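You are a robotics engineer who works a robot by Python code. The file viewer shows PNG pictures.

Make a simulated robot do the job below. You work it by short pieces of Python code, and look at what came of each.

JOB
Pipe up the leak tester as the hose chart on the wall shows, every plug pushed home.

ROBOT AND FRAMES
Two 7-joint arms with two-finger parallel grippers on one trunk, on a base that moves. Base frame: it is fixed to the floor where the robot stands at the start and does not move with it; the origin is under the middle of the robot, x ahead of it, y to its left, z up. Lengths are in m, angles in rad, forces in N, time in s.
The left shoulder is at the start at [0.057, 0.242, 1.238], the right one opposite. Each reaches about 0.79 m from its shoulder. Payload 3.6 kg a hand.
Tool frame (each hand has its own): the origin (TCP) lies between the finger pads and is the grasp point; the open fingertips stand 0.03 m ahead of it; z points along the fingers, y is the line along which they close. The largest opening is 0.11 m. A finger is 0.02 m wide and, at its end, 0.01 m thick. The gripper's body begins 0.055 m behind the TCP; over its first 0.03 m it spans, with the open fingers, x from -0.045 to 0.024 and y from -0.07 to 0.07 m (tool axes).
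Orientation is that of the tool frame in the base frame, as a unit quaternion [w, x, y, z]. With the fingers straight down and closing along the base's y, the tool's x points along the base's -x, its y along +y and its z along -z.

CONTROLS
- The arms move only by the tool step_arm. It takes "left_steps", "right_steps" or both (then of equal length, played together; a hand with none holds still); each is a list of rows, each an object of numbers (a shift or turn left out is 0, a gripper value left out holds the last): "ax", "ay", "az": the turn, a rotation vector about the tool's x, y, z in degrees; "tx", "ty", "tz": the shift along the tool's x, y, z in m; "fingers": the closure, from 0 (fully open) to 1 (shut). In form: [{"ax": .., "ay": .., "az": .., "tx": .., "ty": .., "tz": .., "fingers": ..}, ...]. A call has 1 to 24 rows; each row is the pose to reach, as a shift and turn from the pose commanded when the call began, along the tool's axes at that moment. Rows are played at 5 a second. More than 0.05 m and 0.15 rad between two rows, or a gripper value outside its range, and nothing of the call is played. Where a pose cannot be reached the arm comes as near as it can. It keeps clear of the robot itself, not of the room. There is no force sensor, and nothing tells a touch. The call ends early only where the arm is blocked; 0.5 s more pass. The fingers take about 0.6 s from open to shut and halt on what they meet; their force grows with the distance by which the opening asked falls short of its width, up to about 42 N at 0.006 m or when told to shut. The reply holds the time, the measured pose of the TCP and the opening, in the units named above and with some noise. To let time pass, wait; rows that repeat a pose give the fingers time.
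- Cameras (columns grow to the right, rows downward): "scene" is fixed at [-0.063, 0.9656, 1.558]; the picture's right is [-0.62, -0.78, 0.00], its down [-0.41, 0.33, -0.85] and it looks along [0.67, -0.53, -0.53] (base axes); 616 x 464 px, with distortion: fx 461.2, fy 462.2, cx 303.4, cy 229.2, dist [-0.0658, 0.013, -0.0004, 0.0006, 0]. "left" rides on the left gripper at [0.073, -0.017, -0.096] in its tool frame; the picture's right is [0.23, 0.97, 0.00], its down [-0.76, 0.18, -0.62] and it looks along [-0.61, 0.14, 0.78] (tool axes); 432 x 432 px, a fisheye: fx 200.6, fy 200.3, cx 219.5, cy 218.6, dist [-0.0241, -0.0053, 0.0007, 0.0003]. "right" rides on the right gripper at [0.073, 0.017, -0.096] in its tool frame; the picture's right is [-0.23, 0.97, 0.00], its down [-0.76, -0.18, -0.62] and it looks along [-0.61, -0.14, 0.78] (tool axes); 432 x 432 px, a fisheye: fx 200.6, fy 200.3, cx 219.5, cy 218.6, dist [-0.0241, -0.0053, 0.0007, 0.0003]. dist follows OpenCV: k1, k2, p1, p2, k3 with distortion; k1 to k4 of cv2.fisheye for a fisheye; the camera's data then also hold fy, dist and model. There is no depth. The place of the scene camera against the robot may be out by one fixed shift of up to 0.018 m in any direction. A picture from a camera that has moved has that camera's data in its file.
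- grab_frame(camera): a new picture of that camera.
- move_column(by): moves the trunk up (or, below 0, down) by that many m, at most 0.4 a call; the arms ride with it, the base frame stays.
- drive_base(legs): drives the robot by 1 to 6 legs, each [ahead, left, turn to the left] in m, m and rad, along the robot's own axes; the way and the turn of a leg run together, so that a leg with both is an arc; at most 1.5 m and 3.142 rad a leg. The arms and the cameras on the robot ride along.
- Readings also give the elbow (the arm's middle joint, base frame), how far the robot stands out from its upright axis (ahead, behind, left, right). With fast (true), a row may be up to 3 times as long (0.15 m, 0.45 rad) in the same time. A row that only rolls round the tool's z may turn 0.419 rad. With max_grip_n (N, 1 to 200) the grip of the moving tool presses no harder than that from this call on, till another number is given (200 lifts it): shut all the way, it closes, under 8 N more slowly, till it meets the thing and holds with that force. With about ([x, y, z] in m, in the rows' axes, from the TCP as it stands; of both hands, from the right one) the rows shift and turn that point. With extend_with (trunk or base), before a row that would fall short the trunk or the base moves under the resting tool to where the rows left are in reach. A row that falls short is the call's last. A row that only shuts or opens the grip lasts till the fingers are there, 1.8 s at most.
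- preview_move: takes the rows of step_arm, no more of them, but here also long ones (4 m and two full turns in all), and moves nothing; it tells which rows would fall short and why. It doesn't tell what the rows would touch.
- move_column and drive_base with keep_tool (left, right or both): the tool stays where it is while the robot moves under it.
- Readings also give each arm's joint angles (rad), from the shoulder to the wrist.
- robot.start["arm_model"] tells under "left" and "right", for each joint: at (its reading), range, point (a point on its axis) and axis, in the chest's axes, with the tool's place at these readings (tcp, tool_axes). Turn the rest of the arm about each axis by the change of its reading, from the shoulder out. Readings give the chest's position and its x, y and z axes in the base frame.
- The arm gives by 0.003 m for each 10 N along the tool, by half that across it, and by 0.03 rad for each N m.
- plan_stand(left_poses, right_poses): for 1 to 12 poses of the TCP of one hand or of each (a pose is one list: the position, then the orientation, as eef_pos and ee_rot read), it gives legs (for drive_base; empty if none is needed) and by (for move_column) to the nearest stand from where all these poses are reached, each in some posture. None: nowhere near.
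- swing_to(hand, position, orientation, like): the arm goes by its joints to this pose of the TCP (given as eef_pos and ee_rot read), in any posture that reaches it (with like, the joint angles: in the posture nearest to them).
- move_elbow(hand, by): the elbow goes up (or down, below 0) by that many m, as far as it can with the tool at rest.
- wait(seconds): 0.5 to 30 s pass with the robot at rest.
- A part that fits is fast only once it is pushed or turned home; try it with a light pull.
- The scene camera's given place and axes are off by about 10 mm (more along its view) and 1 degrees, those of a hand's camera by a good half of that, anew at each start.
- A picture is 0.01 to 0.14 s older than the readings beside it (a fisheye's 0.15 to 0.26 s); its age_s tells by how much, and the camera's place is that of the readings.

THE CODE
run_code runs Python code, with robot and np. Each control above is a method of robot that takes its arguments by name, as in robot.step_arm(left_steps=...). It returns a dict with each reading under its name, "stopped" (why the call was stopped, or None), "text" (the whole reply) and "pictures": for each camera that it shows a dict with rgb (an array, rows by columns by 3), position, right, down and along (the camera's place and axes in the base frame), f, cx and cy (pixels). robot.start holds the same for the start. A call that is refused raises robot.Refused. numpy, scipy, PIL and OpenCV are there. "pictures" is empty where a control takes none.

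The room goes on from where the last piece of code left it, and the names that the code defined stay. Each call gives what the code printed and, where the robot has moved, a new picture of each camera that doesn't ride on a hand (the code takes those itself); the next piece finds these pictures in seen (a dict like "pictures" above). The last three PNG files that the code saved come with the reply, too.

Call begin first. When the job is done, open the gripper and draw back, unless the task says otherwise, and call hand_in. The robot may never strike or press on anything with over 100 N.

Request:
begin()

```text
The code runs in /workdir/runs/start0.
time_s: 0.0
left_eef_pos: [0.3173, 0.368, 1.161]
left_ee_rot: [0.0, 0.0, 1.0, -0.001]
left_width: 0.1102
left_joint angles: [1.36, 1.438, -0.798, 2.255, 2.861, -2.545, 1.873]
left_elbow: [0.1238, 0.5506, 1.2372]
right_eef_pos: [0.3481, 0.0092, 1.2225]
right_ee_rot: [-0.001, 0.0, 1.0, -0.001]
right_width: 0.1099
right_joint angles: [2.204, 0.211, -1.557, 1.785, -1.66, 1.923, -2.183]
right_elbow: [0.3266, -0.2799, 1.3965]
trunk travel left (down, up): [-0.353, 0.41]
robot x, y, heading: [0.0003, -0.0015, -0.001]
stands out: [0.412, 0.276, 0.618, 0.328]
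chest position: [0.038, 0.0003, 1.2396]
chest axes: [[0.9945, 0.0, -0.1044], [0.0, 1.0, -0.0002], [0.1044, 0.0002, 0.9945]]
at 0 s; pictures: scene
```

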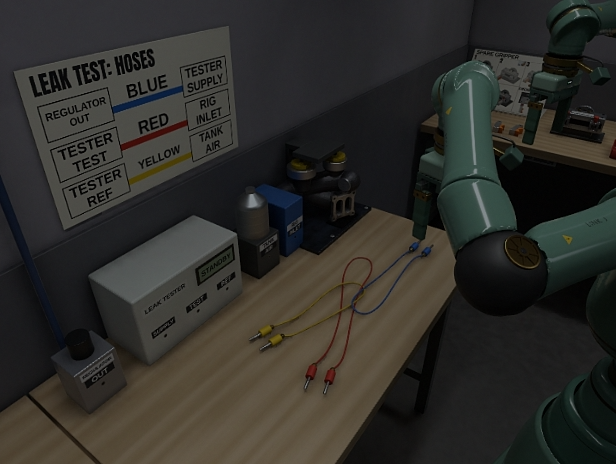

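```python
from PIL import Image
import cv2, json
print(robot.start.keys())
print(robot.start['text'])
print(robot.start['arm_model'])
P={}
for c in ['scene','left','right']:
    r=robot.grab_frame(camera=c)
    p=r['pictures'][c]
    P[c]=p
    print(c,{k:v for k,v in p.items() if k!='rgb'})
def save(p,name,s=2,g=1.0):
    im=p['rgb'] if isinstance(p,dict) else p
    im=(255*(im/255.)**g).astype(np.uint8)
    Image.fromarray(cv2.resize(im,None,fx=s,fy=s,interpolation=cv2.INTER_CUBIC)).save(name)
save(P['scene'],'s.png',2,0.6);save(P['left'],'l.png',2,0.7);save(P['right'],'r.png',2,0.7)
```

```text
dict_keys(['stopped', 'text', 'time_s', 'left_eef_pos', 'left_ee_rot', 'left_width', 'left_joint angles', 'left_elbow', 'right_eef_pos', 'right_ee_rot', 'right_width', 'right_joint angles', 'right_elbow', 'trunk travel left (down, up)', 'robot x, y, heading', 'stands out', 'chest position', 'chest axes', 'pictures', 'arm_model'])
time_s: 0.0
left_eef_pos: [0.3173, 0.368, 1.161]
left_ee_rot: [0.0, 0.0, 1.0, -0.001]
left_width: 0.1102
left_joint angles: [1.36, 1.438, -0.798, 2.255, 2.861, -2.545, 1.873]
left_elbow: [0.1238, 0.5506, 1.2372]
right_eef_pos: [0.3481, 0.0092, 1.2225]
right_ee_rot: [-0.001, 0.0, 1.0, -0.001]
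right_width: 0.1099
right_joint angles: [2.204, 0.211, -1.557, 1.785, -1.66, 1.923, -2.183]
right_elbow: [0.3266, -0.2799, 1.3965]
trunk travel left (down, up): [-0.353, 0.41]
robot x, y, heading: [0.0003, -0.0015, -0.001]
stands out: [0.412, 0.276, 0.618, 0.328]
chest position: [0.038, 0.0003, 1.2396]
chest axes: [[0.9945, 0.0, -0.1044], [0.0, 1.0, -0.0002], [0.1044, 0.0002, 0.9945]]
{'left': {'at': [1.35874, 1.4378, -0.79727, 2.25462, 2.8599, -2.54382, 1.87221], 'range': [[-1.15192, 2.96706], [-0.40143, 2.56563], [-2.56563, 2.56563], [0.03491, 2.51327], [-2.86234, 2.86234], [-2.86234, 2.86234], [-3.00197, 3.00197]], 'point': [[0.0195, 0.1734, 0.0003], [0.0195, 0.2415, 0.0003], [0.0316, 0.3342, -0.0023], [0.0844, 0.548, 0.0072], [0.1552, 0.5041, 0.0562], [0.2667, 0.3671, 0.1407], [0.2725, 0.3671, 0.086]], 'axis': [[0.0, -1.0, -0.0002], [0.21, -0.0002, 0.9777], [-0.1296, -0.9912, 0.0276], [0.5269, -0.0924, -0.8449], [-0.5692, 0.6998, -0.4315], [-0.8749, 0.2565, 0.4109], [-0.1047, -0.0001, 0.9945]], 'slides': [False, False, False, False, False, False, False], 'tcp': [0.2866, 0.3671, -0.0482], 'tool_axes': [[-0.9945, -0.0007, -0.1047], [-0.0007, 1.0, 0.0], [0.1047, 0.0001, -0.9945]]}, 'right': {'at': [2.20505, 0.21118, -1.55736, 1.786, -1.65928, 1.92388, -2.18323], 'range': [[-1.15192, 2.96706], [-0.40143, 2.56563], [-2.56563, 2.56563], [0.03491, 2.51327], [-2.86234, 2.86234], [-2.86234, 2.86234], [-3.00197, 3.00197]], 'point': [[0.0195, -0.1739, 0.0002], [0.0195, -0.2419, 0.0002], [0.0932, -0.2616, 0.0544], [0.2698, -0.2789, 0.185], [0.2922, -0.1866, 0.2031], [0.2901, 0.0092, 0.2048], [0.2958, 0.0092, 0.1501]], 'axis': [[0.0, -1.0, -0.0002], [0.5929, 0.0002, -0.8053], [0.7874, -0.2098, 0.5797], [-0.5951, -0.0133, 0.8035], [-0.0111, 0.9999, 0.0084], [-0.653, 0.4978, -0.5708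], [0.1036, 0.0004, -0.9946]], 'slides': [False, False, False, False, False, False, False], 'tcp': [0.3098, 0.0093, 0.0158], 'tool_axes': [[-0.9946, -0.0002, -0.1037], [-0.0003, 1.0, 0.0003], [0.1036, 0.0004, -0.9946]]}}
scene {'position': array([-0.063 ,  0.9656,  1.558 ]), 'right': array([-0.6215, -0.7834,  0.    ]), 'down': array([-0.4117,  0.3266, -0.8508]), 'along': array([ 0.6665, -0.5288, -0.5255]), 'f': 461.2, 'cx': 303.4, 'cy': 229.2, 'fy': 462.2, 'dist': array([-0.0658,  0.013 , -0.0004,  0.0006,  0.    ]), 'model': 'radial', 'age_s': 0.132}
left {'position': array([0.2456, 0.3506, 1.2576]), 'right': array([-2.282e-01,  9.736e-01, -7.000e-04]), 'down': array([0.7621, 0.179 , 0.6223]), 'along': array([ 0.606 ,  0.1415, -0.7828]), 'f': 200.6, 'cx': 219.5, 'cy': 218.6, 'fy': 200.3, 'dist': array([-0.0241, -0.0053,  0.0007,  0.0003]), 'model': 'fisheye', 'age_s': 0.169}
right {'position': array([0.2756, 0.0271, 1.3195]), 'right': array([2.275e-01, 9.738e-01, 1.000e-04]), 'down': array([ 0.7622, -0.1781,  0.6224]), 'along': array([ 0.6061, -0.1416, -0.7826]), 'f': 200.6, 'cx': 219.5, 'cy': 218.6, 'fy': 200.3, 'dist': array([-0.0241, -0.0053,  0.0007,  0.0003]), 'model': 'fisheye', 'age_s': 0.205}
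at 0 s; pictures: s.png, l.png, r.png
```

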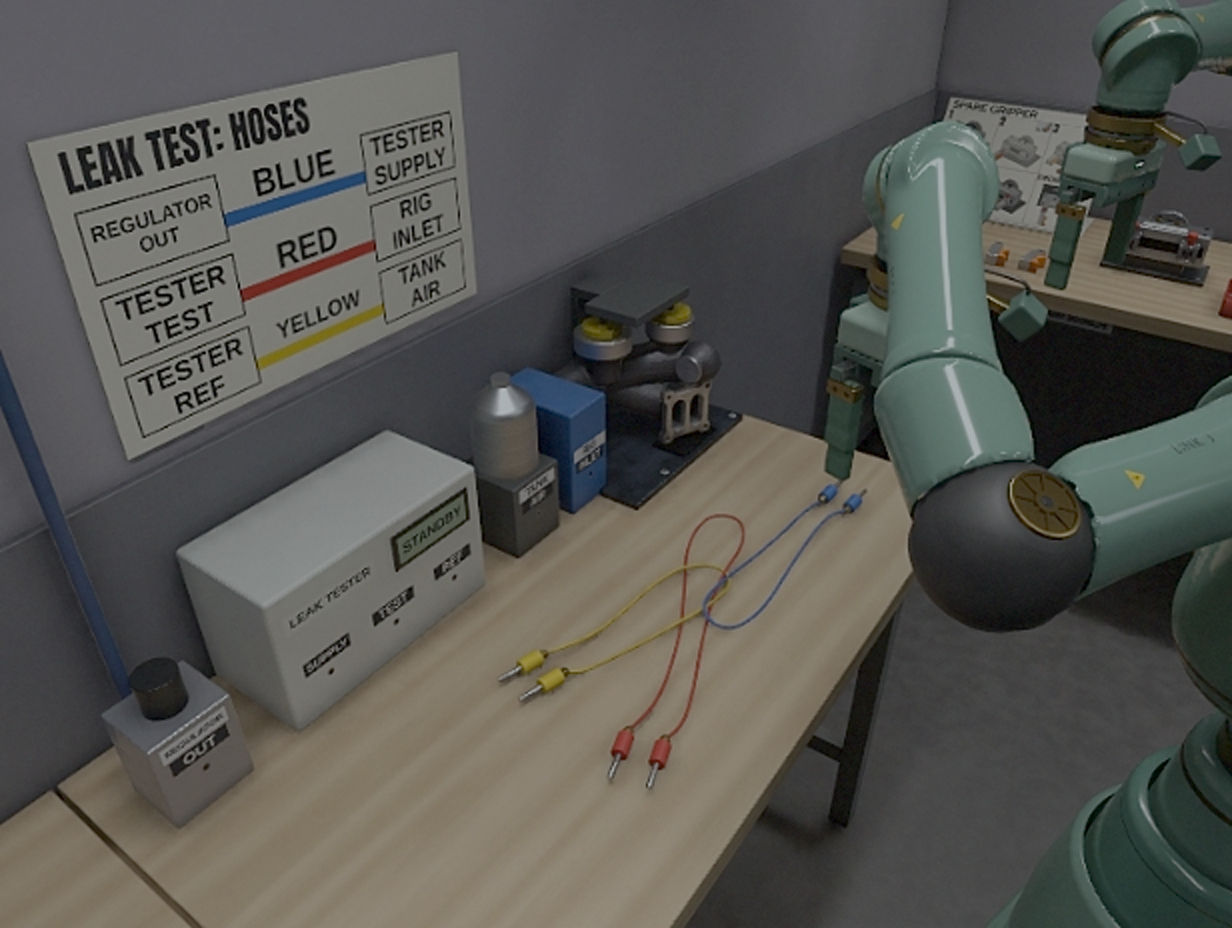

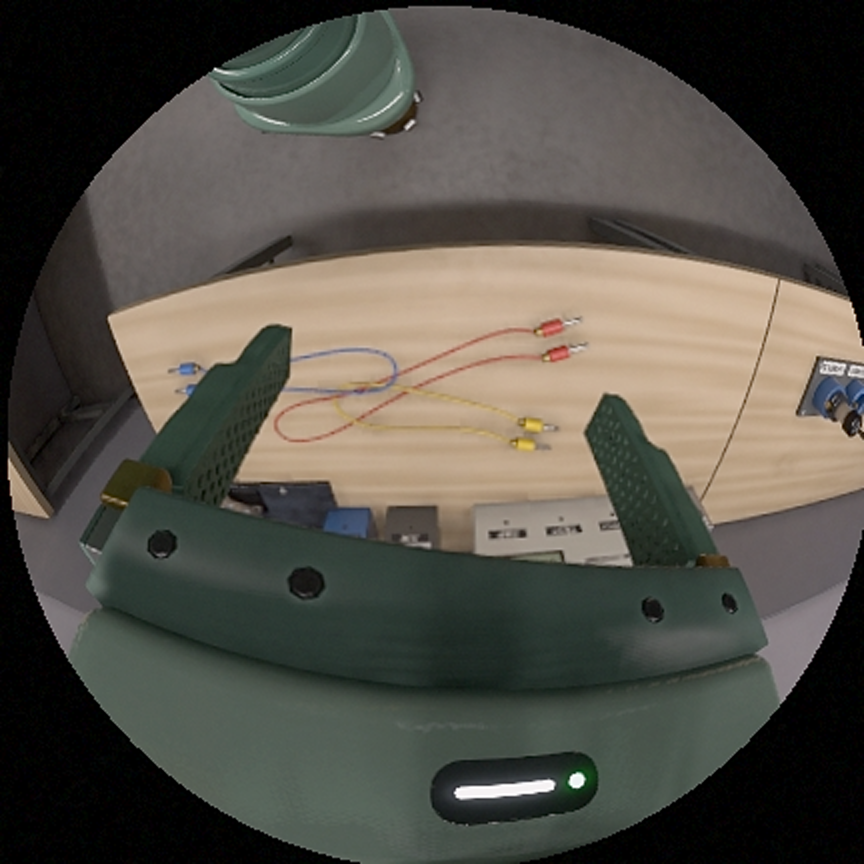

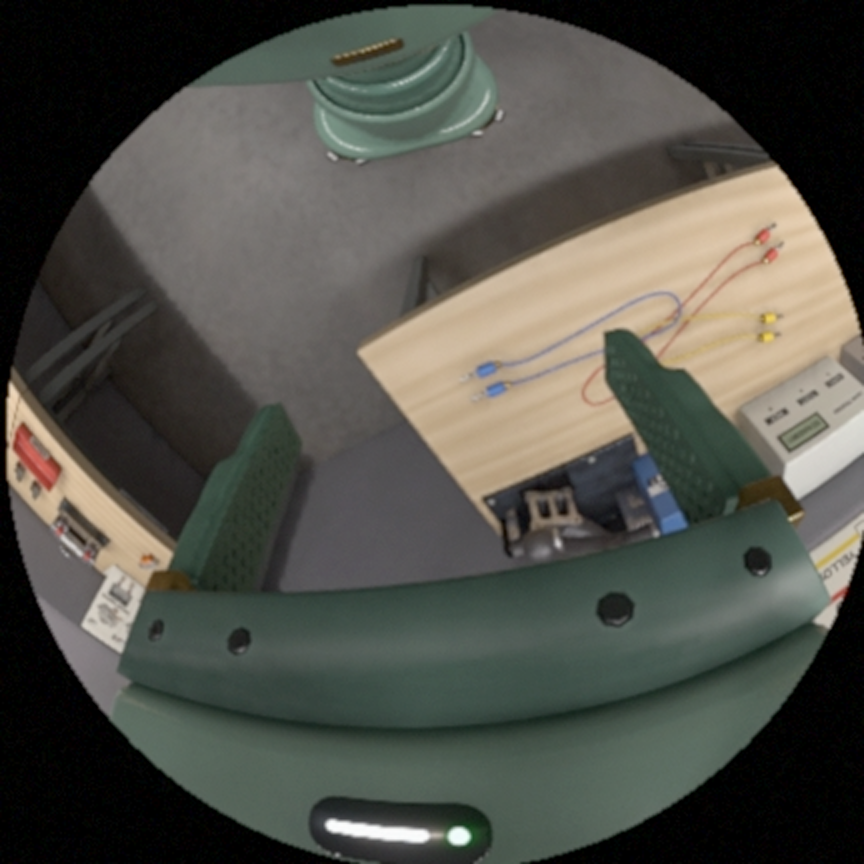

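```python
from scipy.spatial.transform import Rotation as Rot
from scipy.optimize import least_squares
np.set_printoptions(precision=4,suppress=True,linewidth=160)
def Kof(p): return np.array([[p['f'],0,p['cx']],[0,p['fy'],p['cy']],[0,0,1.]])
def Rof(p): return np.stack([p['right'],p['down'],p['along']],1)
def ray(p,uv):
    u,v=uv
    if p['model']=='fisheye':
        x=(u-p['cx'])/p['f'];y=(v-p['cy'])/p['fy'];td=np.hypot(x,y);t=td;k=p['dist']
        for i in range(20):
            t=td/(1+k[0]*t**2+k[1]*t**4+k[2]*t**6+k[3]*t**8)
        d=np.array([np.sin(t)*x/max(td,1e-9),np.sin(t)*y/max(td,1e-9),np.cos(t)])
    else:
        q=cv2.undistortPoints(np.array([[[u,v]]],float),Kof(p),np.array(p['dist']))[0,0]
        d=np.array([q[0],q[1],1.]);d/=np.linalg.norm(d)
    d=Rof(p)@d
    return d/np.linalg.norm(d)
def proj(p,X):
    X=np.asarray(X,float);sh=X.shape[:-1];X=X.reshape(-1,3)
    c=(X-p['position'])@Rof(p)
    if p['model']=='fisheye':
        r=np.hypot(c[:,0],c[:,1]);t=np.arctan2(r,c[:,2]);k=p['dist']
        td=t*(1+k[0]*t**2+k[1]*t**4+k[2]*t**6+k[3]*t**8)
        s=td/np.maximum(r,1e-9)
        o=np.stack([p['cx']+p['f']*s*c[:,0],p['cy']+p['fy']*s*c[:,1]],1)
    else:
        x=c[:,0]/c[:,2];y=c[:,1]/c[:,2];k=p['dist'];r2=x*x+y*y
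        m=1+k[0]*r2+k[1]*r2**2+k[4]*r2**3
        o=np.stack([p['cx']+p['f']*(x*m+2*k[2]*x*y+k[3]*(r2+2*x*x)),p['cy']+p['fy']*(y*m+k[2]*(r2+2*y*y)+2*k[3]*x*y)],1)
    return o.reshape(sh+(2,))
def tri(obs):
    A=np.zeros((3,3));b=np.zeros(3)
    for p,uv in obs:
        d=ray(p,uv);M=np.eye(3)-np.outer(d,d);A+=M;b+=M@p['position']
    X=np.linalg.solve(A,b)
    return X,[np.round(proj(p,X)-uv,1) for p,uv in obs]
def onplane(p,uv,ax,val):
    d=ray(p,uv);return p['position']+d*(val-p['position'][ax])/d[ax]
h=lambda u,v,s=2:((u+.5)/s-.5,(v+.5)/s-.5)
pts={'r1':[(659,753),(552,326),(763,236)],'r2':[(622,744),(561,353),(771,256)],'y1':[(551,681),(533,424),(768,317)],'y2':[(531,661),(523,443),(766,337)],'b1':[(853,503),(188,369),(486,370)],'b2':[(828,493),(188,390),(496,389)],
'sup':[(331,671),(613,514),(829,368)],'test':[(396,621),(561,518),(802,387)],'ref':[(454,577),(506,522),(770,409)]}
for k,v in pts.items():
    print(k,*tri([(P[c],h(*uv)) for c,uv in zip(['scene','left','right'],v)]))
```

```text
r1 [0.3973 0.5259 0.8063] [array([2.8, 3.4]), array([-1.2,  1.9]), array([1.1, 0.9])]
r2 [0.4302 0.5494 0.8066] [array([2.1, 3.5]), array([-1.8,  1.9]), array([1.3, 0.5])]
y1 [0.5465 0.5553 0.8066] [array([2.3, 3.9]), array([-1.1,  1.7]), array([1. , 1.1])]
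y2 [0.585  0.5553 0.8071] [array([2.4, 4. ]), array([-0.7,  2.4]), array([0.6, 0.8])]
b1 [0.5577 0.0336 0.8157] [array([-0.9,  3.4]), array([-3.8,  2.3]), array([ 1.4, -1. ])]
b2 [0.5919 0.0399 0.8198] [array([0.9, 2.6]), array([-1.4,  2.5]), array([ 0.5, -0.2])]
sup [0.6605 0.7545 0.8481] [array([4. , 6.2]), array([0.6, 0.9]), array([0.6, 3.1])]
test [0.69   0.6631 0.848 ] [array([3.3, 5.6]), array([0.3, 1.8]), array([0.4, 2.2])]
ref [0.7213 0.5719 0.8475] [array([2.1, 4.8]), array([-0.6,  2.5]), array([0.4, 1. ])]
at 0 s; pictures: none, as the robot has not moved
```

```python
def crop(p,u0,v0,u1,v1,s,name,g=0.7):
    im=p['rgb'][v0:v1,u0:u1]
    im=(255*(im/255.)**g).astype(np.uint8)
    Image.fromarray(cv2.resize(im,None,fx=s,fy=s,interpolation=cv2.INTER_CUBIC)).save(name)
for uv in [(108,316),(300,262),(500,243),(780,277)]:
    print(onplane(P['left'],h(*uv),2,0.80))
for uv in [(358,350),(600,222),(770,166),(483,497)]:
    print(onplane(P['right'],h(*uv),2,0.80))
for uv in [(675,925),(910,578),(742,415),(178,824),(252,770),(300,728),(484,586),(518,557),(558,528),(573,514),(605,490)]:
    print(uv,onplane(P['scene'],h(*uv),2,0.80))
crop(P['scene'],230,220,450,410,5,'a.png')
crop(P['scene'],200,130,380,300,6,'b.png',0.5)
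crop(P['left'],120,140,310,240,6,'c.png',1)
```

```text
[ 0.4822 -0.1229  0.8   ]
[0.3788 0.2122 0.8   ]
[0.3106 0.4356 0.8   ]
[0.1827 0.8602 0.8   ]
[ 0.4927 -0.1449  0.8   ]
[0.3728 0.221  0.8   ]
[0.2722 0.5508 0.8   ]
[ 0.8373 -0.0192  0.8   ]
(675, 925) [0.2592 0.635  0.8   ]
(910, 578) [0.4227 0.0772 0.8   ]
(742, 415) [ 0.8671 -0.064   0.8   ]
(178, 824) [0.6308 0.946  0.8   ]
(252, 770) [0.6506 0.864  0.8   ]
(300, 728) [0.6739 0.8018 0.8   ]
(484, 586) [0.7542 0.519  0.8   ]
(518, 557) [0.7775 0.4511 0.8   ]
(558, 528) [0.7977 0.3706 0.8   ]
(573, 514) [0.8119 0.334  0.8   ]
(605, 490) [0.8319 0.26   0.8   ]
at 0 s; pictures: a.png, b.png, c.png
```

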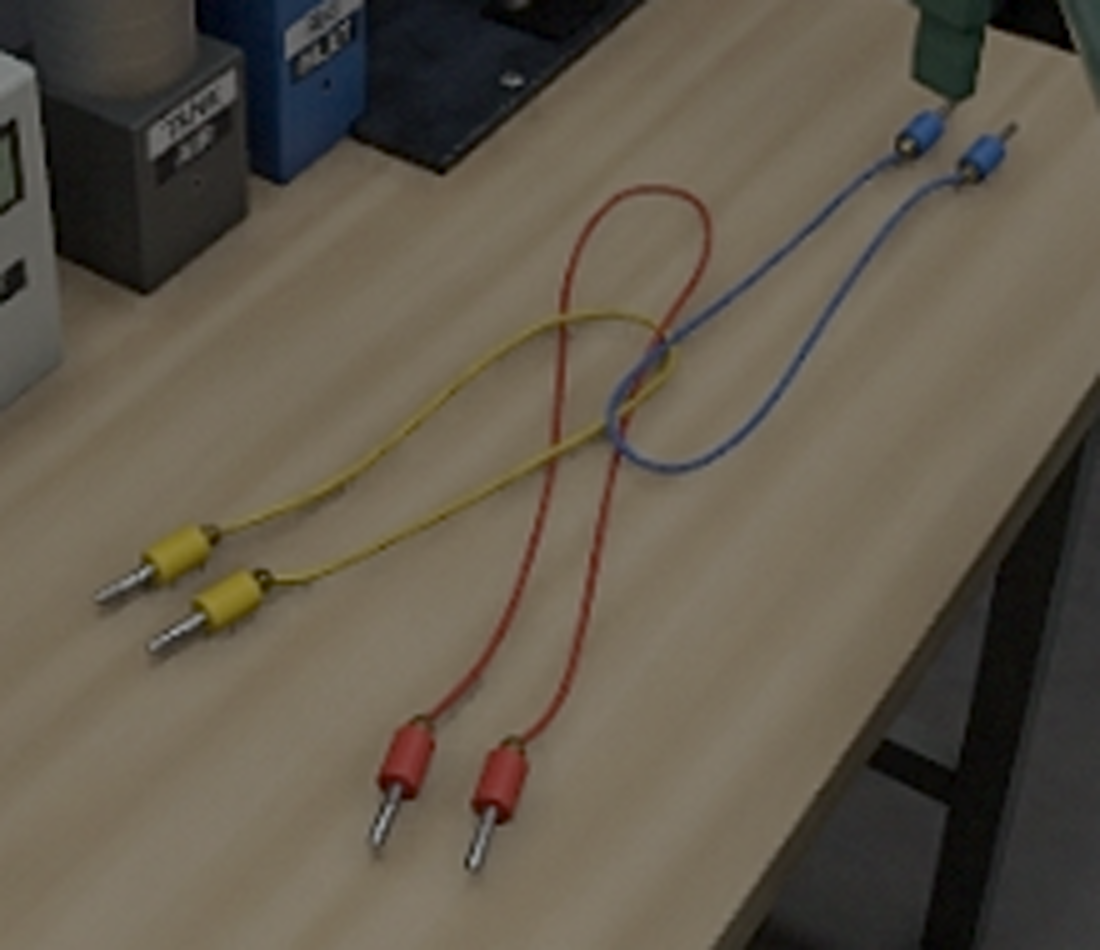

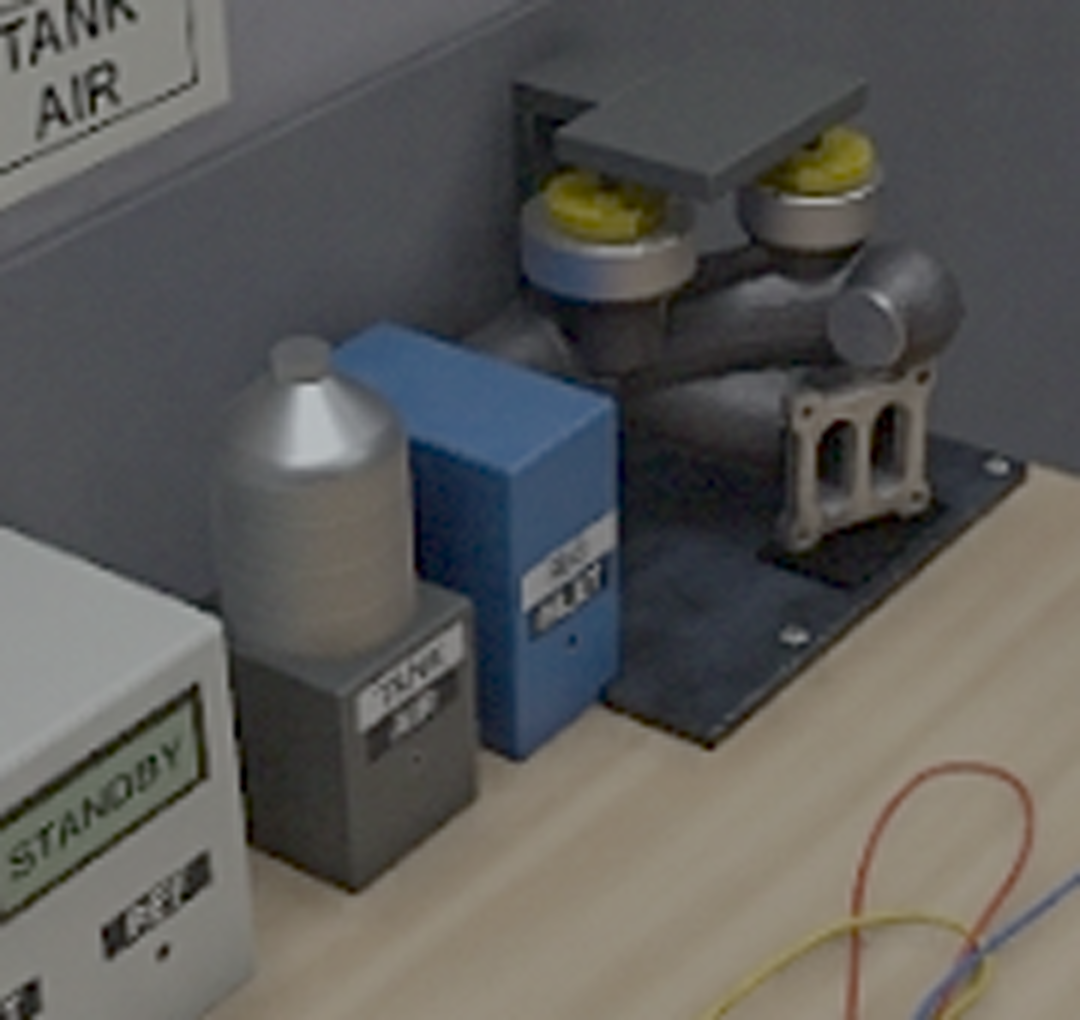

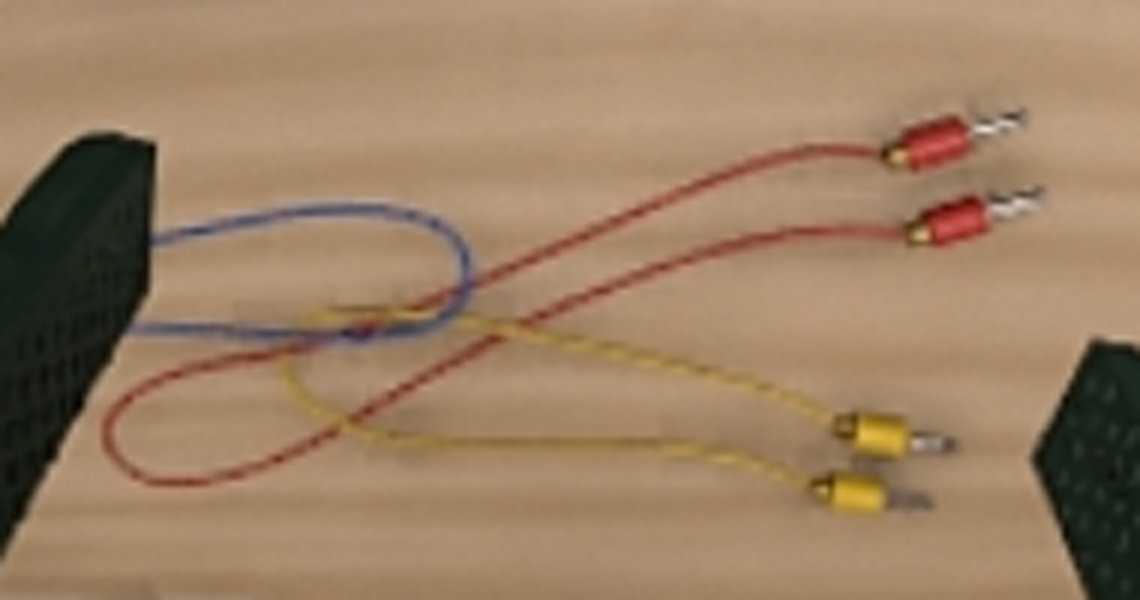

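```python
import time
TH=0.30
def U(): return np.array([np.cos(TH),np.sin(TH),0])
def V(): return np.array([-np.sin(TH),np.cos(TH),0])
UP=np.array([0,0,1.])
def W(u,v,z): return u*U()+v*V()+z*UP
def T(X): X=np.asarray(X); return np.stack([X@U(),X@V(),X[...,2]],-1)
def q2R(q): return Rot.from_quat([q[1],q[2],q[3],q[0]]).as_matrix()
def R2q(R): q=Rot.from_matrix(R).as_quat(); return [float(q[3]),float(q[0]),float(q[1]),float(q[2])]
def ori(yaw,tilt,roll=0):
    "yaw deg relative to table u; tilt deg from vertical; roll about heading"
    ps=TH+np.radians(yaw);a=np.radians(tilt)
    f=np.array([np.cos(ps),np.sin(ps),0]);z=np.sin(a)*f-np.cos(a)*UP;x=-np.cos(a)*f-np.sin(a)*UP
    R=np.stack([x,np.cross(z,x),z],1)
    return Rot.from_rotvec(f*np.radians(roll)).as_matrix()@R
S={}
def upd(r):
    for k,v in r.items():
        if k not in('pictures','text'): S[k]=v
    return r
def pose(hd): return np.array(S[hd+'_eef_pos']),q2R(S[hd+'_ee_rot'])
def pl(p,R): return [float(x) for x in p]+R2q(R)
upd(r)
def status():
    for hd in('left','right'):
        p,R=pose(hd);print(hd,'T',T(p),'z',T(R[:,2]),'x',T(R[:,0]),'w',S[hd+'_width'],'q',S[hd+'_joint angles'],'elb',T(S[hd+'_elbow']))
    b=S['robot x, y, heading'];print('base',T([b[0],b[1],0])[:2],b[2],'chest',T(S['chest position']),S['trunk travel left (down, up)'],S['stands out'],'t',S['time_s'])
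print(r['text'])
for k,v in pts.items():
    print(k,T(tri([(P[c],h(*uv)) for c,uv in zip(['scene','left','right'],v)])[0]))
print(robot.plan_stand(left_poses=[pl(W(0.54,-0.13,0.83),ori(-90,30)),pl(W(0.58,-0.13,0.9),ori(-90,30))])['text'])
print(robot.plan_stand(left_poses=[pl(W(0.84,0.7,0.87),ori(0,30)),pl(W(0.75,0.7,0.87),ori(0,30))],right_poses=[pl(W(0.84,0.5,0.87),ori(0,30))])['text'])
status()
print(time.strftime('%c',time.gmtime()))
```

```text
taken
r1 [0.535  0.385  0.8063]
r2 [0.5734 0.3977 0.8066]
y1 [0.6862 0.3691 0.8066]
y2 [0.7229 0.3576 0.8071]
b1 [ 0.5427 -0.1327  0.8157]
b2 [ 0.5773 -0.1368  0.8198]
sup [0.8539 0.5256 0.8481]
test [0.8552 0.4296 0.848 ]
ref [0.8581 0.3332 0.8475]
legs: [[0.075, 0.0, 0.0]]
by: 0.0
legs: [[0.15, 0.525, 0.0], [0.0, 0.0, 0.262]]
by: -0.1
Traceback (most recent call last):
  File "code4", line 34, in <module>
    status()
    ~~~~~~^^
  File "code4", line 27, in status
    p,R=pose(hd);print(hd,'T',T(p),'z',T(R[:,2]),'x',T(R[:,0]),'w',S[hd+'_width'],'q',S[hd+'_joint angles'],'elb',T(S[hd+'_elbow']))
        ~~~~^^^^
  File "code4", line 22, in pose
    def pose(hd): return np.array(S[hd+'_eef_pos']),q2R(S[hd+'_ee_rot'])
                                  ~^^^^^^^^^^^^^^^
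KeyError: 'left_eef_pos'
at 0 s; pictures: scene
```

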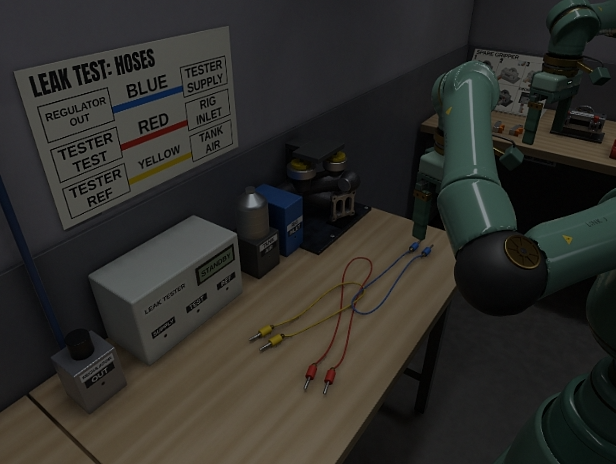

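```python
upd(robot.start)
status()
def rows_to(p0,R0,way,step=0.03,ang=0.10,fingers=None):
    rows=[];pp,Rp=p0,R0
    for p,R in way:
        rv=Rot.from_matrix(Rp.T@R).as_rotvec()
        n=int(max(1,np.ceil(np.linalg.norm(p-pp)/step),np.ceil(np.linalg.norm(rv)/ang)))
        for i in range(1,n+1):
            rows.append((pp+(p-pp)*i/n,Rp@Rot.from_rotvec(rv*i/n).as_matrix()))
        pp,Rp=p,R
    return rows
def enc(p0,R0,pr,fingers=None):
    out=[]
    for p,R in pr:
        t=R0.T@(p-p0);a=np.degrees(Rot.from_matrix(R0.T@R).as_rotvec())
        d=dict(tx=float(t[0]),ty=float(t[1]),tz=float(t[2]),ax=float(a[0]),ay=float(a[1]),az=float(a[2]))
        if fingers is not None:d['fingers']=float(fingers)
        out.append(d)
    return out
def drive_to(u,v,hd=None,**kw):
    hd=TH if hd is None else hd
    b=S['robot x, y, heading'];d=W(u,v,0)[:2]-np.array(b[:2]);c,s=np.cos(b[2]),np.sin(b[2])
    legs=[]
    if abs(hd-b[2])>0.02:
        legs.append([0,0,float(hd-b[2])]);c,s=np.cos(hd),np.sin(hd)
    legs.append([float(c*d[0]+s*d[1]),float(-s*d[0]+c*d[1]),0])
    r=upd(robot.drive_base(legs=legs,**kw))
    if r['stopped']:print('STOP',r['stopped'])
    return r
r=drive_to(0.05,0.05)
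print(r['text']); status()
```

```text
left T [0.4119 0.2578 1.161 ] z [-0.0006 -0.0019 -1.    ] x [-0.9553  0.2955 -0.    ] w 0.1102 q [1.36, 1.438, -0.798, 2.255, 2.861, -2.545, 1.873] elb [0.281  0.4894 1.2372]
right T [ 0.3353 -0.0941  1.2225] z [-0.0025 -0.0013 -1.    ] x [-0.9553  0.2955  0.002 ] w 0.1099 q [2.204, 0.211, -1.557, 1.785, -1.66, 1.923, -2.183] elb [ 0.2293 -0.3639  1.3965]
base [-0.0002 -0.0015] -0.001 chest [ 0.0364 -0.0109  1.2396] [-0.353, 0.41] [0.412, 0.276, 0.618, 0.328] t 0.0
time_s: 2.8
left_eef_pos: [0.2265, 0.5096, 1.1614]
left_ee_rot: [0.0, -0.153, 0.988, 0.0]
left_width: 0.1102
left_joint angles: [1.36, 1.438, -0.798, 2.255, 2.861, -2.545, 1.873]
left_elbow: [-0.0135, 0.624, 1.2382]
right_eef_pos: [0.3626, 0.1776, 1.2219]
right_ee_rot: [-0.001, -0.152, 0.988, 0.0]
right_width: 0.1099
right_joint angles: [2.204, 0.211, -1.557, 1.785, -1.66, 1.925, -2.183]
right_elbow: [0.4285, -0.1016, 1.3979]
trunk travel left (down, up): [-0.353, 0.41]
robot x, y, heading: [0.0314, 0.0615, 0.3]
stands out: [0.412, 0.321, 0.618, 0.328]
chest position: [0.0675, 0.0766, 1.239]
chest axes: [[0.949, 0.2977, -0.1042], [-0.2993, 0.9542, 0.0001], [0.0994, 0.0311, 0.9946]]
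left T [0.367  0.4199 1.1614] z [ 0.  0. -1.] x [-1.     -0.0073 -0.    ] w 0.1102 q [1.36, 1.438, -0.798, 2.255, 2.861, -2.545, 1.873] elb [0.1715 0.6001 1.2382]
right T [0.3989 0.0625 1.2219] z [-0.002   0.0003 -1.    ] x [-1.     -0.0053  0.002 ] w 0.1099 q [2.204, 0.211, -1.557, 1.785, -1.66, 1.925, -2.183] elb [ 0.3793 -0.2237  1.3979]
base [0.0482 0.0495] 0.3 chest [0.0871 0.0532 1.239 ] [-0.353, 0.41] [0.412, 0.321, 0.618, 0.328] t 2.8
at 3 s; pictures: scene
```

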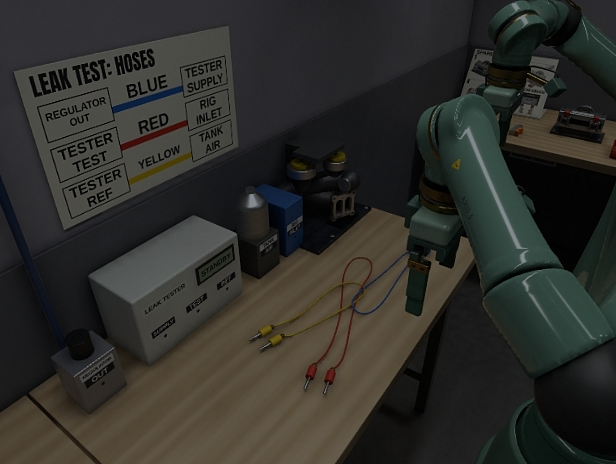

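```python
AM=robot.start['arm_model']
def chest(): return np.array(S['chest position']),np.array(S['chest axes']).T
def fk(hd,q,ch=None,all=False):
    m=AM[hd];cp,cR=chest() if ch is None else ch
    R=np.eye(3);t=np.zeros(3);ptsj=[]
    for i in range(7):
        a=np.array(m['axis'][i]);a=a/np.linalg.norm(a);pt=np.array(m['point'][i])
        ptsj.append(cp+cR@(R@pt+t))
        Ri=Rot.from_rotvec(a*(q[i]-m['at'][i])).as_matrix()
        t=R@(pt-Ri@pt)+t;R=R@Ri
    p=cp+cR@(R@np.array(m['tcp'])+t);Rt=cR@R@np.array(m['tool_axes']).T
    return (p,Rt,ptsj) if all else (p,Rt)
for hd in('left','right'):
    p,R=fk(hd,S[hd+'_joint angles']);p0,R0=pose(hd);print(p-p0,Rot.from_matrix(R.T@R0).as_rotvec())
def ik(hd,p,R,q0,ch=None,wreg=0.01):
    lo,hi=np.array(AM[hd]['range']).T
    q0=np.clip(q0,lo+0.02,hi-0.02)
    def f(q):
        pp,RR=fk(hd,q,ch)
        return np.r_[(pp-p)*3,Rot.from_matrix(RR.T@R).as_rotvec(),wreg*(q-q0)]
    s=least_squares(f,q0,bounds=(lo+0.01,hi-0.01),max_nfev=60)
    return s.x,np.linalg.norm(s.fun[:6]),np.min(np.r_[s.x-lo,hi-s.x])
def iks(hd,p,R,n=20,ch=None):
    lo,hi=np.array(AM[hd]['range']).T;out=[]
    rng=np.random.default_rng(0)
    for i in range(n):
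        q,e,mg=ik(hd,p,R,rng.uniform(lo,hi)*0.7+0.15*(lo+hi),ch,0.003)
        if e<0.005:out.append((mg,q,T(fk(hd,q,ch,True)[2][3])))
    out.sort(key=lambda o:-o[0])
    return out
CMD={}
def cmd(hd):
    p,R=pose(hd)
    if hd in CMD and np.linalg.norm(CMD[hd][0]-p)<0.012 and Rot.from_matrix(CMD[hd][1].T@R).magnitude()<0.06: return CMD[hd]
    CMD[hd]=(p,R);return CMD[hd]
def prev(hd,way):
    p0,R0=cmd(hd)
    r=robot.preview_move(**{hd+'_steps':enc(p0,R0,way)});print(r['text']);return r
def go(hd,way,step=0.03,ang=0.10,fingers=None,quiet=False,**kw):
    if isinstance(way,tuple):way=[way]
    p0,R0=cmd(hd);pr=rows_to(p0,R0,way,step,ang)
    while pr:
        part,pr=pr[:24],pr[24:]
        p0,R0=cmd(hd)
        r=upd(robot.step_arm(**{hd+'_steps':enc(p0,R0,part,fingers)},**kw))
        CMD[hd]=part[-1]
        if r['stopped']:
            print('STOP',r['stopped']);print(r['text']);CMD.pop(hd,None);break
    p,R=pose(hd)
    if not quiet:print(hd,'at',T(p),'err mm',1000*T(p-way[-1][0]),'deg',np.degrees(T(Rot.from_matrix(R@way[-1][1].T).as_rotvec())),'w',S[hd+'_width'],'q',S[hd+'_joint angles'])
    return r
for o in iks('left',W(0.62,0.35,0.98),ori(0,30)):print(o)
prev('left',[(W(0.5,0.42,1.1),ori(0,15)),(W(0.62,0.35,0.98),ori(0,30))])
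```

```text
[-0.0018  0.0011 -0.    ] [ 0.0008  0.0006 -0.003 ]
[-0.0021  0.0007  0.0005] [ 0.0001  0.0006 -0.0024]
(np.float64(0.779530430633744), array([ 1.0659,  0.8813, -1.0298,  1.7337,  1.3025, -1.5267,  1.2058]), array([0.2919, 0.5205, 1.1251]))
(np.float64(0.6939733971380853), array([ 0.6299,  0.2925, -0.1034,  1.7336,  1.0127, -2.0995,  0.8597]), array([0.2807, 0.3827, 0.9927]))
(np.float64(0.48903174151776607), array([ 1.8239,  0.8903, -2.0766,  1.7335, -2.3028,  1.0014, -2.3298]), array([0.3205, 0.5222, 1.2555]))
(np.float64(0.4062955652824711), array([ 1.8805,  0.8683, -2.1593,  1.7336, -2.271 ,  0.9526, -2.2881]), array([0.3235, 0.5182, 1.2665]))
(np.float64(0.3835927497765113), array([ 0.6428, -0.0178,  0.1854,  1.7335,  0.7413, -2.1723,  0.5681]), array([0.2903, 0.2954, 0.9841]))
(np.float64(0.3542872211564432), array([ 1.915 ,  0.8524, -2.2113,  1.7339,  1.3765, -0.9203,  1.3673]), array([0.3254, 0.5153, 1.2735]))
(np.float64(0.3489124213317125), array([ 1.4192,  0.9478, -1.5194,  1.7336, -2.5134,  1.2853, -2.5838]), array([0.304 , 0.5321, 1.1868]))
(np.float64(0.15175045665912254), array([ 0.7158, -0.2497,  0.4212,  1.7335,  0.4611, -2.1144,  0.2721]), array([0.303 , 0.2301, 1.0026]))
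(np.float64(0.13964937378886022), array([ 2.0495,  0.7663, -2.426 ,  1.7338,  1.3788, -0.773 ,  1.4072]), array([0.3344, 0.4984, 1.304 ]))
(np.float64(0.03826618632825518), array([-1.1137,  2.3582,  0.7521,  1.7335, -2.179 ,  0.8001, -2.1592]), array([0.3328, 0.5018, 1.2988]))
(np.float64(0.01003100884978636), array([ 2.1215, -0.3823,  2.5556,  1.734 ,  1.7646,  0.7025,  1.3678]), array([0.383 , 0.1945, 1.3431]))
(np.float64(0.01000005897294276), array([-0.9444,  2.5556,  0.4238,  1.7338,  1.3563, -0.5211,  1.4962]), array([0.3492, 0.4583, 1.3474]))
(np.float64(0.010000026562733577), array([-0.9445,  2.5556,  0.4242,  1.7334, -2.0494,  0.5216, -1.912 ]), array([0.3492, 0.4583, 1.3474]))
(np.float64(0.010000010847073693), array([ 2.1214, -0.3823,  2.5556,  1.7335, -1.015 , -0.7021, -1.4108]), array([0.383 , 0.1945, 1.3431]))
(np.float64(0.010000000187853075), array([-0.9444,  2.5556,  0.4237,  1.7339,  1.3561, -0.521 ,  1.4963]), array([0.3492, 0.4583, 1.3474]))
(np.float64(0.010000000004005583), array([ 0.7994, -0.3914,  0.5985,  1.7338,  2.0468,  2.0265,  1.8465]), array([0.3133, 0.1918, 1.0264]))
(np.float64(0.010000000000662812), array([ 2.1148, -0.3914,  2.5429,  1.7335, -1.0085, -0.7151, -1.3995]), array([0.3829, 0.1921, 1.341 ]))
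(np.float64(0.010000000000001397), array([ 0.7994, -0.3914,  0.5984,  1.7339,  2.0468,  2.0265,  1.8465]), array([0.3133, 0.1918, 1.0264]))
every row is in reach
at 3 s; pictures: scene
```

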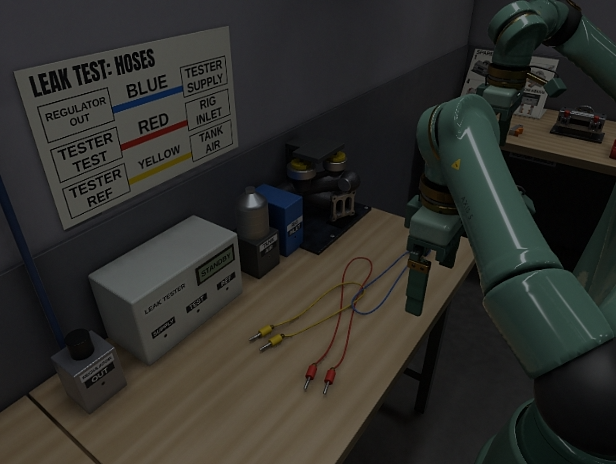

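```python
go('left',[(W(0.5,0.42,1.1),ori(0,15)),(W(0.64,0.40,0.97),ori(0,30))])
LOG=[]
def grab(c,n=1):
    ps=[robot.grab_frame(camera=c)['pictures'][c] for i in range(n)]
    p=dict(ps[-1])
    if n>1:
        p['rgb']=np.mean([q['rgb'].astype(float) for q in ps],0)
        p['position']=np.mean([q['position'] for q in ps],0)
        Rm=Rot.from_matrix([Rof(q) for q in ps]).mean().as_matrix()
        p['right'],p['down'],p['along']=Rm.T
    p['sd']=np.std([q['position'] for q in ps],0)
    p['cam']=c;p['S']=dict(S);p['id']=len(LOG);LOG.append(p)
    return p
def show(p,name,s=2,g=0.8,box=None,rot=True,grid=0,marks=None):
    im=p['rgb'].astype(float)
    H,Wd=im.shape[:2]
    u0,v0,u1,v1=box if box is not None else (0,0,Wd,H)
    u0,v0,u1,v1=int(max(u0,0)),int(max(v0,0)),int(min(u1,Wd)),int(min(v1,H))
    im=cv2.resize(im[v0:v1,u0:u1],None,fx=s,fy=s,interpolation=cv2.INTER_CUBIC)
    im=np.ascontiguousarray((255*(np.clip(im,0,255)/255.)**g).astype(np.uint8))
    f=lambda u,v:(int(round((u-u0+.5)*s-.5)),int(round((v-v0+.5)*s-.5)))
    if grid:
        for u in range(-(-u0//grid)*grid,u1,grid):
            x=f(u,0)[0];cv2.line(im,(x,0),(x,8),(0,255,255),1);cv2.putText(im,str(u),(x-12,20),0,0.4,(0,255,255),1)
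        for v in range(-(-v0//grid)*grid,v1,grid):
            y=f(0,v)[1];cv2.line(im,(0,y),(8,y),(0,255,255),1);cv2.putText(im,str(v),(10,y+4),0,0.4,(0,255,255),1)
    if marks is not None:
        for m in np.asarray(marks).reshape(-1,2):
            cv2.circle(im,f(*m),1,(0,255,0),-1)
    if name: Image.fromarray(im).save(name)
    return im
time.sleep(0.4)
p=grab('left',4);print(p['sd']);show(p,'l.png',2.5,grid=20);status()
```

```text
left at [0.639  0.4017 0.9708] err mm [-1.0462  1.7184  0.8   ] deg [ 0.1398  0.2206 -0.254 ] w 0.1102 q [0.791, 0.73, -0.527, 1.59, 1.229, -1.672, 0.902]
[0. 0. 0.]
left T [0.639  0.4017 0.9708] z [ 0.4967 -0.0001 -0.8679] x [-0.8679  0.0051 -0.4967] w 0.1102 q [0.791, 0.73, -0.527, 1.59, 1.229, -1.672, 0.902] elb [0.2788 0.4921 1.0659]
right T [0.3988 0.0629 1.2219] z [-0.002   0.0003 -1.    ] x [-1.     -0.0053  0.002 ] w 0.1099 q [2.206, 0.211, -1.557, 1.785, -1.658, 1.925, -2.185] elb [ 0.3793 -0.2237  1.3979]
base [0.0481 0.0494] 0.3 chest [0.0872 0.0535 1.2385] [-0.353, 0.41] [0.615, 0.321, 0.516, 0.327] t 5.7
at 6 s; pictures: scene, l.png
```

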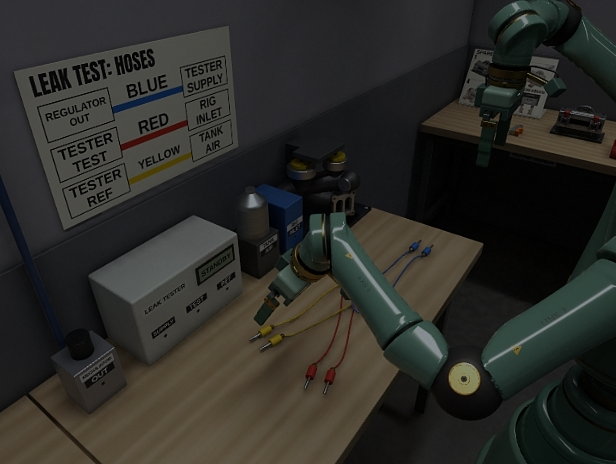

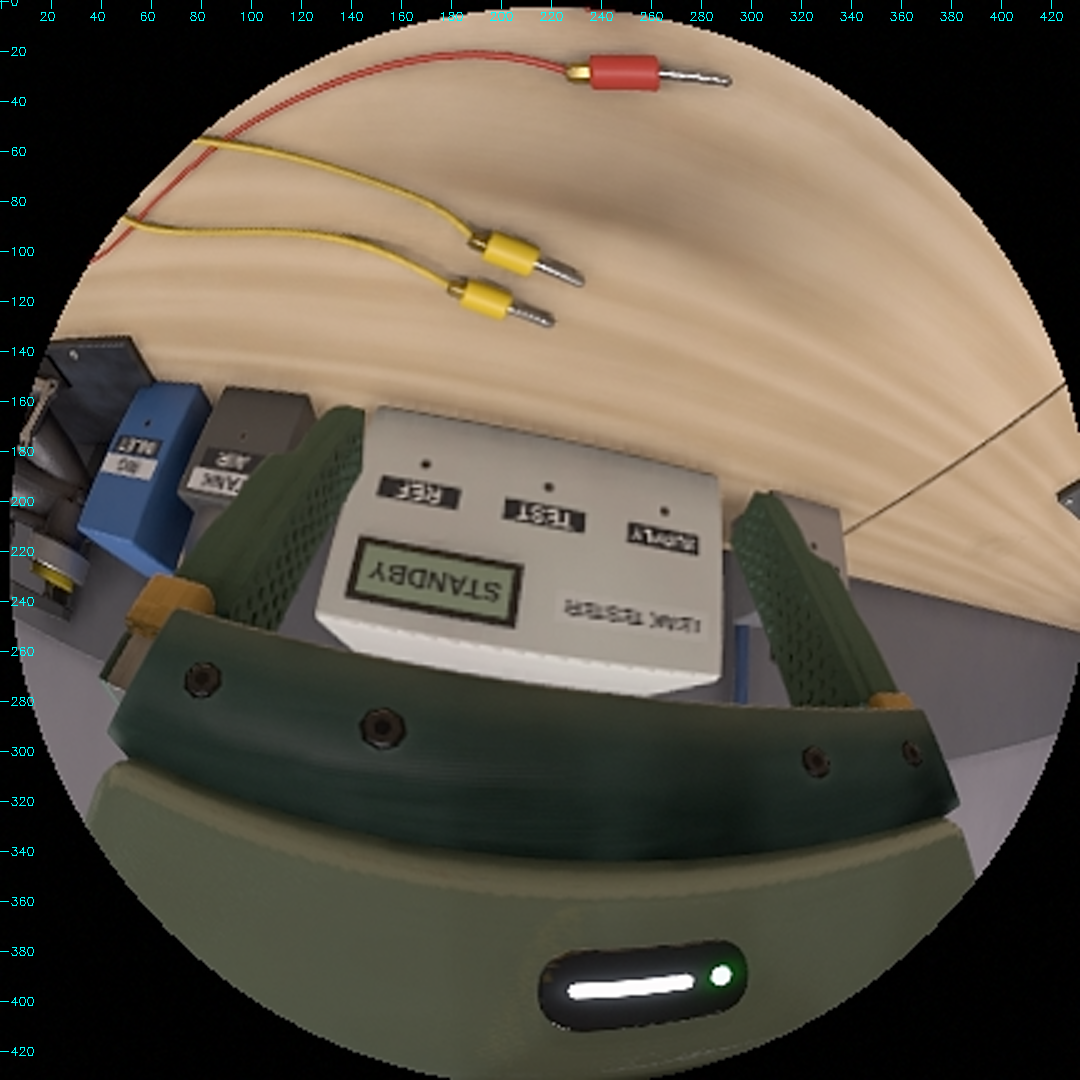

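```python
def mount(hd):
    p=robot.start['pictures']
    sg=-1 if hd=='left' else 1
    return None
for c in ('left','right'):
    p0,R0=np.array(robot.start[c+'_eef_pos']),q2R(robot.start[c+'_ee_rot'])
    print(R0.T@(P[c]['position']-p0),R0.T@Rof(P[c]))
p0,R0=pose('left');print(R0.T@(p['position']-p0),R0.T@Rof(p))
def look(hd,pos,R,n=3):
    r=go(hd,(pos,R));upd(robot.wait(seconds=0.6));return grab(hd,n)
calL=[p]
for (u,v,z,yw,tl,rl) in [(0.74,0.43,0.92,0,30,0),(0.72,0.50,0.92,-25,35,0),(0.72,0.33,0.92,25,25,0),(0.70,0.42,0.95,0,12,15),(0.70,0.42,0.94,0,45,-18),(0.72,0.25,0.92,-10,30,0),(0.70,0.16,0.93,0,25,0)]:
    q=look('left',W(u,v,z),ori(yw,tl,rl));calL.append(q)
    p0,R0=pose('left');print('   ',R0.T@(q['position']-p0),(R0.T@Rof(q))[:,2])
def sheet(ps,name,cols=3,s=1,g=0.8,marks=None,**kw):
    ims=[show(q,None,s,g,marks=None if marks is None else marks(q),**kw) for q in ps]
    while len(ims)%cols:ims.append(0*ims[0])
    Image.fromarray(np.vstack([np.hstack(ims[i:i+cols]) for i in range(0,len(ims),cols)])).save(name)
sheet(calL,'l.png')
```

```text
[ 0.0717 -0.0176 -0.0966] [[ 0.2282 -0.7621 -0.606 ]
 [ 0.9736  0.1778  0.1431]
 [-0.0012 -0.6227  0.7825]]
[ 0.0727  0.0177 -0.0969] [[-0.2275 -0.761  -0.6077]
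 [ 0.9738 -0.1793 -0.14  ]
 [-0.0025 -0.6236  0.7817]]
[ 0.0714 -0.0169 -0.0943] [[ 0.2272 -0.7616 -0.6069]
 [ 0.9739  0.1777  0.1415]
 [ 0.0001 -0.6232  0.7821]]
left at [0.74   0.4297 0.9201] err mm [ 0.0365 -0.304   0.1   ] deg [ 0.0176  0.351  -0.1695] w 0.1102 q [1.075, 0.461, -0.574, 0.792, 1.065, -1.286, 0.387]
    [ 0.0724 -0.0175 -0.095 ] [-0.6062  0.1437  0.7823]
left at [0.7204 0.5011 0.9203] err mm [0.359  1.1003 0.3   ] deg [-0.2043 -0.056  -0.4193] w 0.1102 q [1.129, 0.543, -0.405, 0.501, 1.436, -1.267, -0.522]
    [ 0.0721 -0.0169 -0.0951] [-0.6062  0.141   0.7827]
left at [0.7198 0.3308 0.9196] err mm [-0.2055  0.759  -0.4   ] deg [ 0.0362 -0.2258 -0.0602] w 0.1102 q [1.035, 0.276, -0.604, 0.967, 0.843, -1.655, 1.239]
    [ 0.0732 -0.0174 -0.0964] [-0.6072  0.1399  0.7821]
left at [0.6998 0.4203 0.9488] err mm [-0.2454  0.2795 -1.2   ] deg [-0.0517  0.0876 -0.4542] w 0.1102 q [1.14, 0.389, -0.6, 0.871, 1.031, -1.885, 0.702]
    [ 0.0725 -0.0172 -0.0989] [-0.6077  0.1414  0.7814]
left at [0.7004 0.4209 0.9393] err mm [ 0.3731  0.9256 -0.7   ] deg [-0.1792  0.1534 -0.3046] w 0.1102 q [0.714, 0.606, -0.314, 1.267, 1.199, -1.107, 0.443]
    [ 0.0714 -0.0164 -0.096 ] [-0.6054  0.143   0.7829]
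left at [0.7185 0.2496 0.9198] err mm [-1.5404 -0.37   -0.2   ] deg [0.0756 0.1301 0.1851] w 0.1102 q [0.965, 0.269, -0.625, 1.107, 0.942, -1.473, 0.658]
    [ 0.0717 -0.0148 -0.0962] [-0.605   0.1416  0.7835]
left at [0.7002 0.1596 0.9297] err mm [ 0.2382 -0.4065 -0.3   ] deg [-0.1613 -0.2092 -0.1339] w 0.1102 q [1.002, 0.059, -0.654, 1.079, 0.845, -1.709, 1.054]
    [ 0.0732 -0.0172 -0.0978] [-0.6076  0.1389  0.782 ]
at 21 s; pictures: scene, l.png
```

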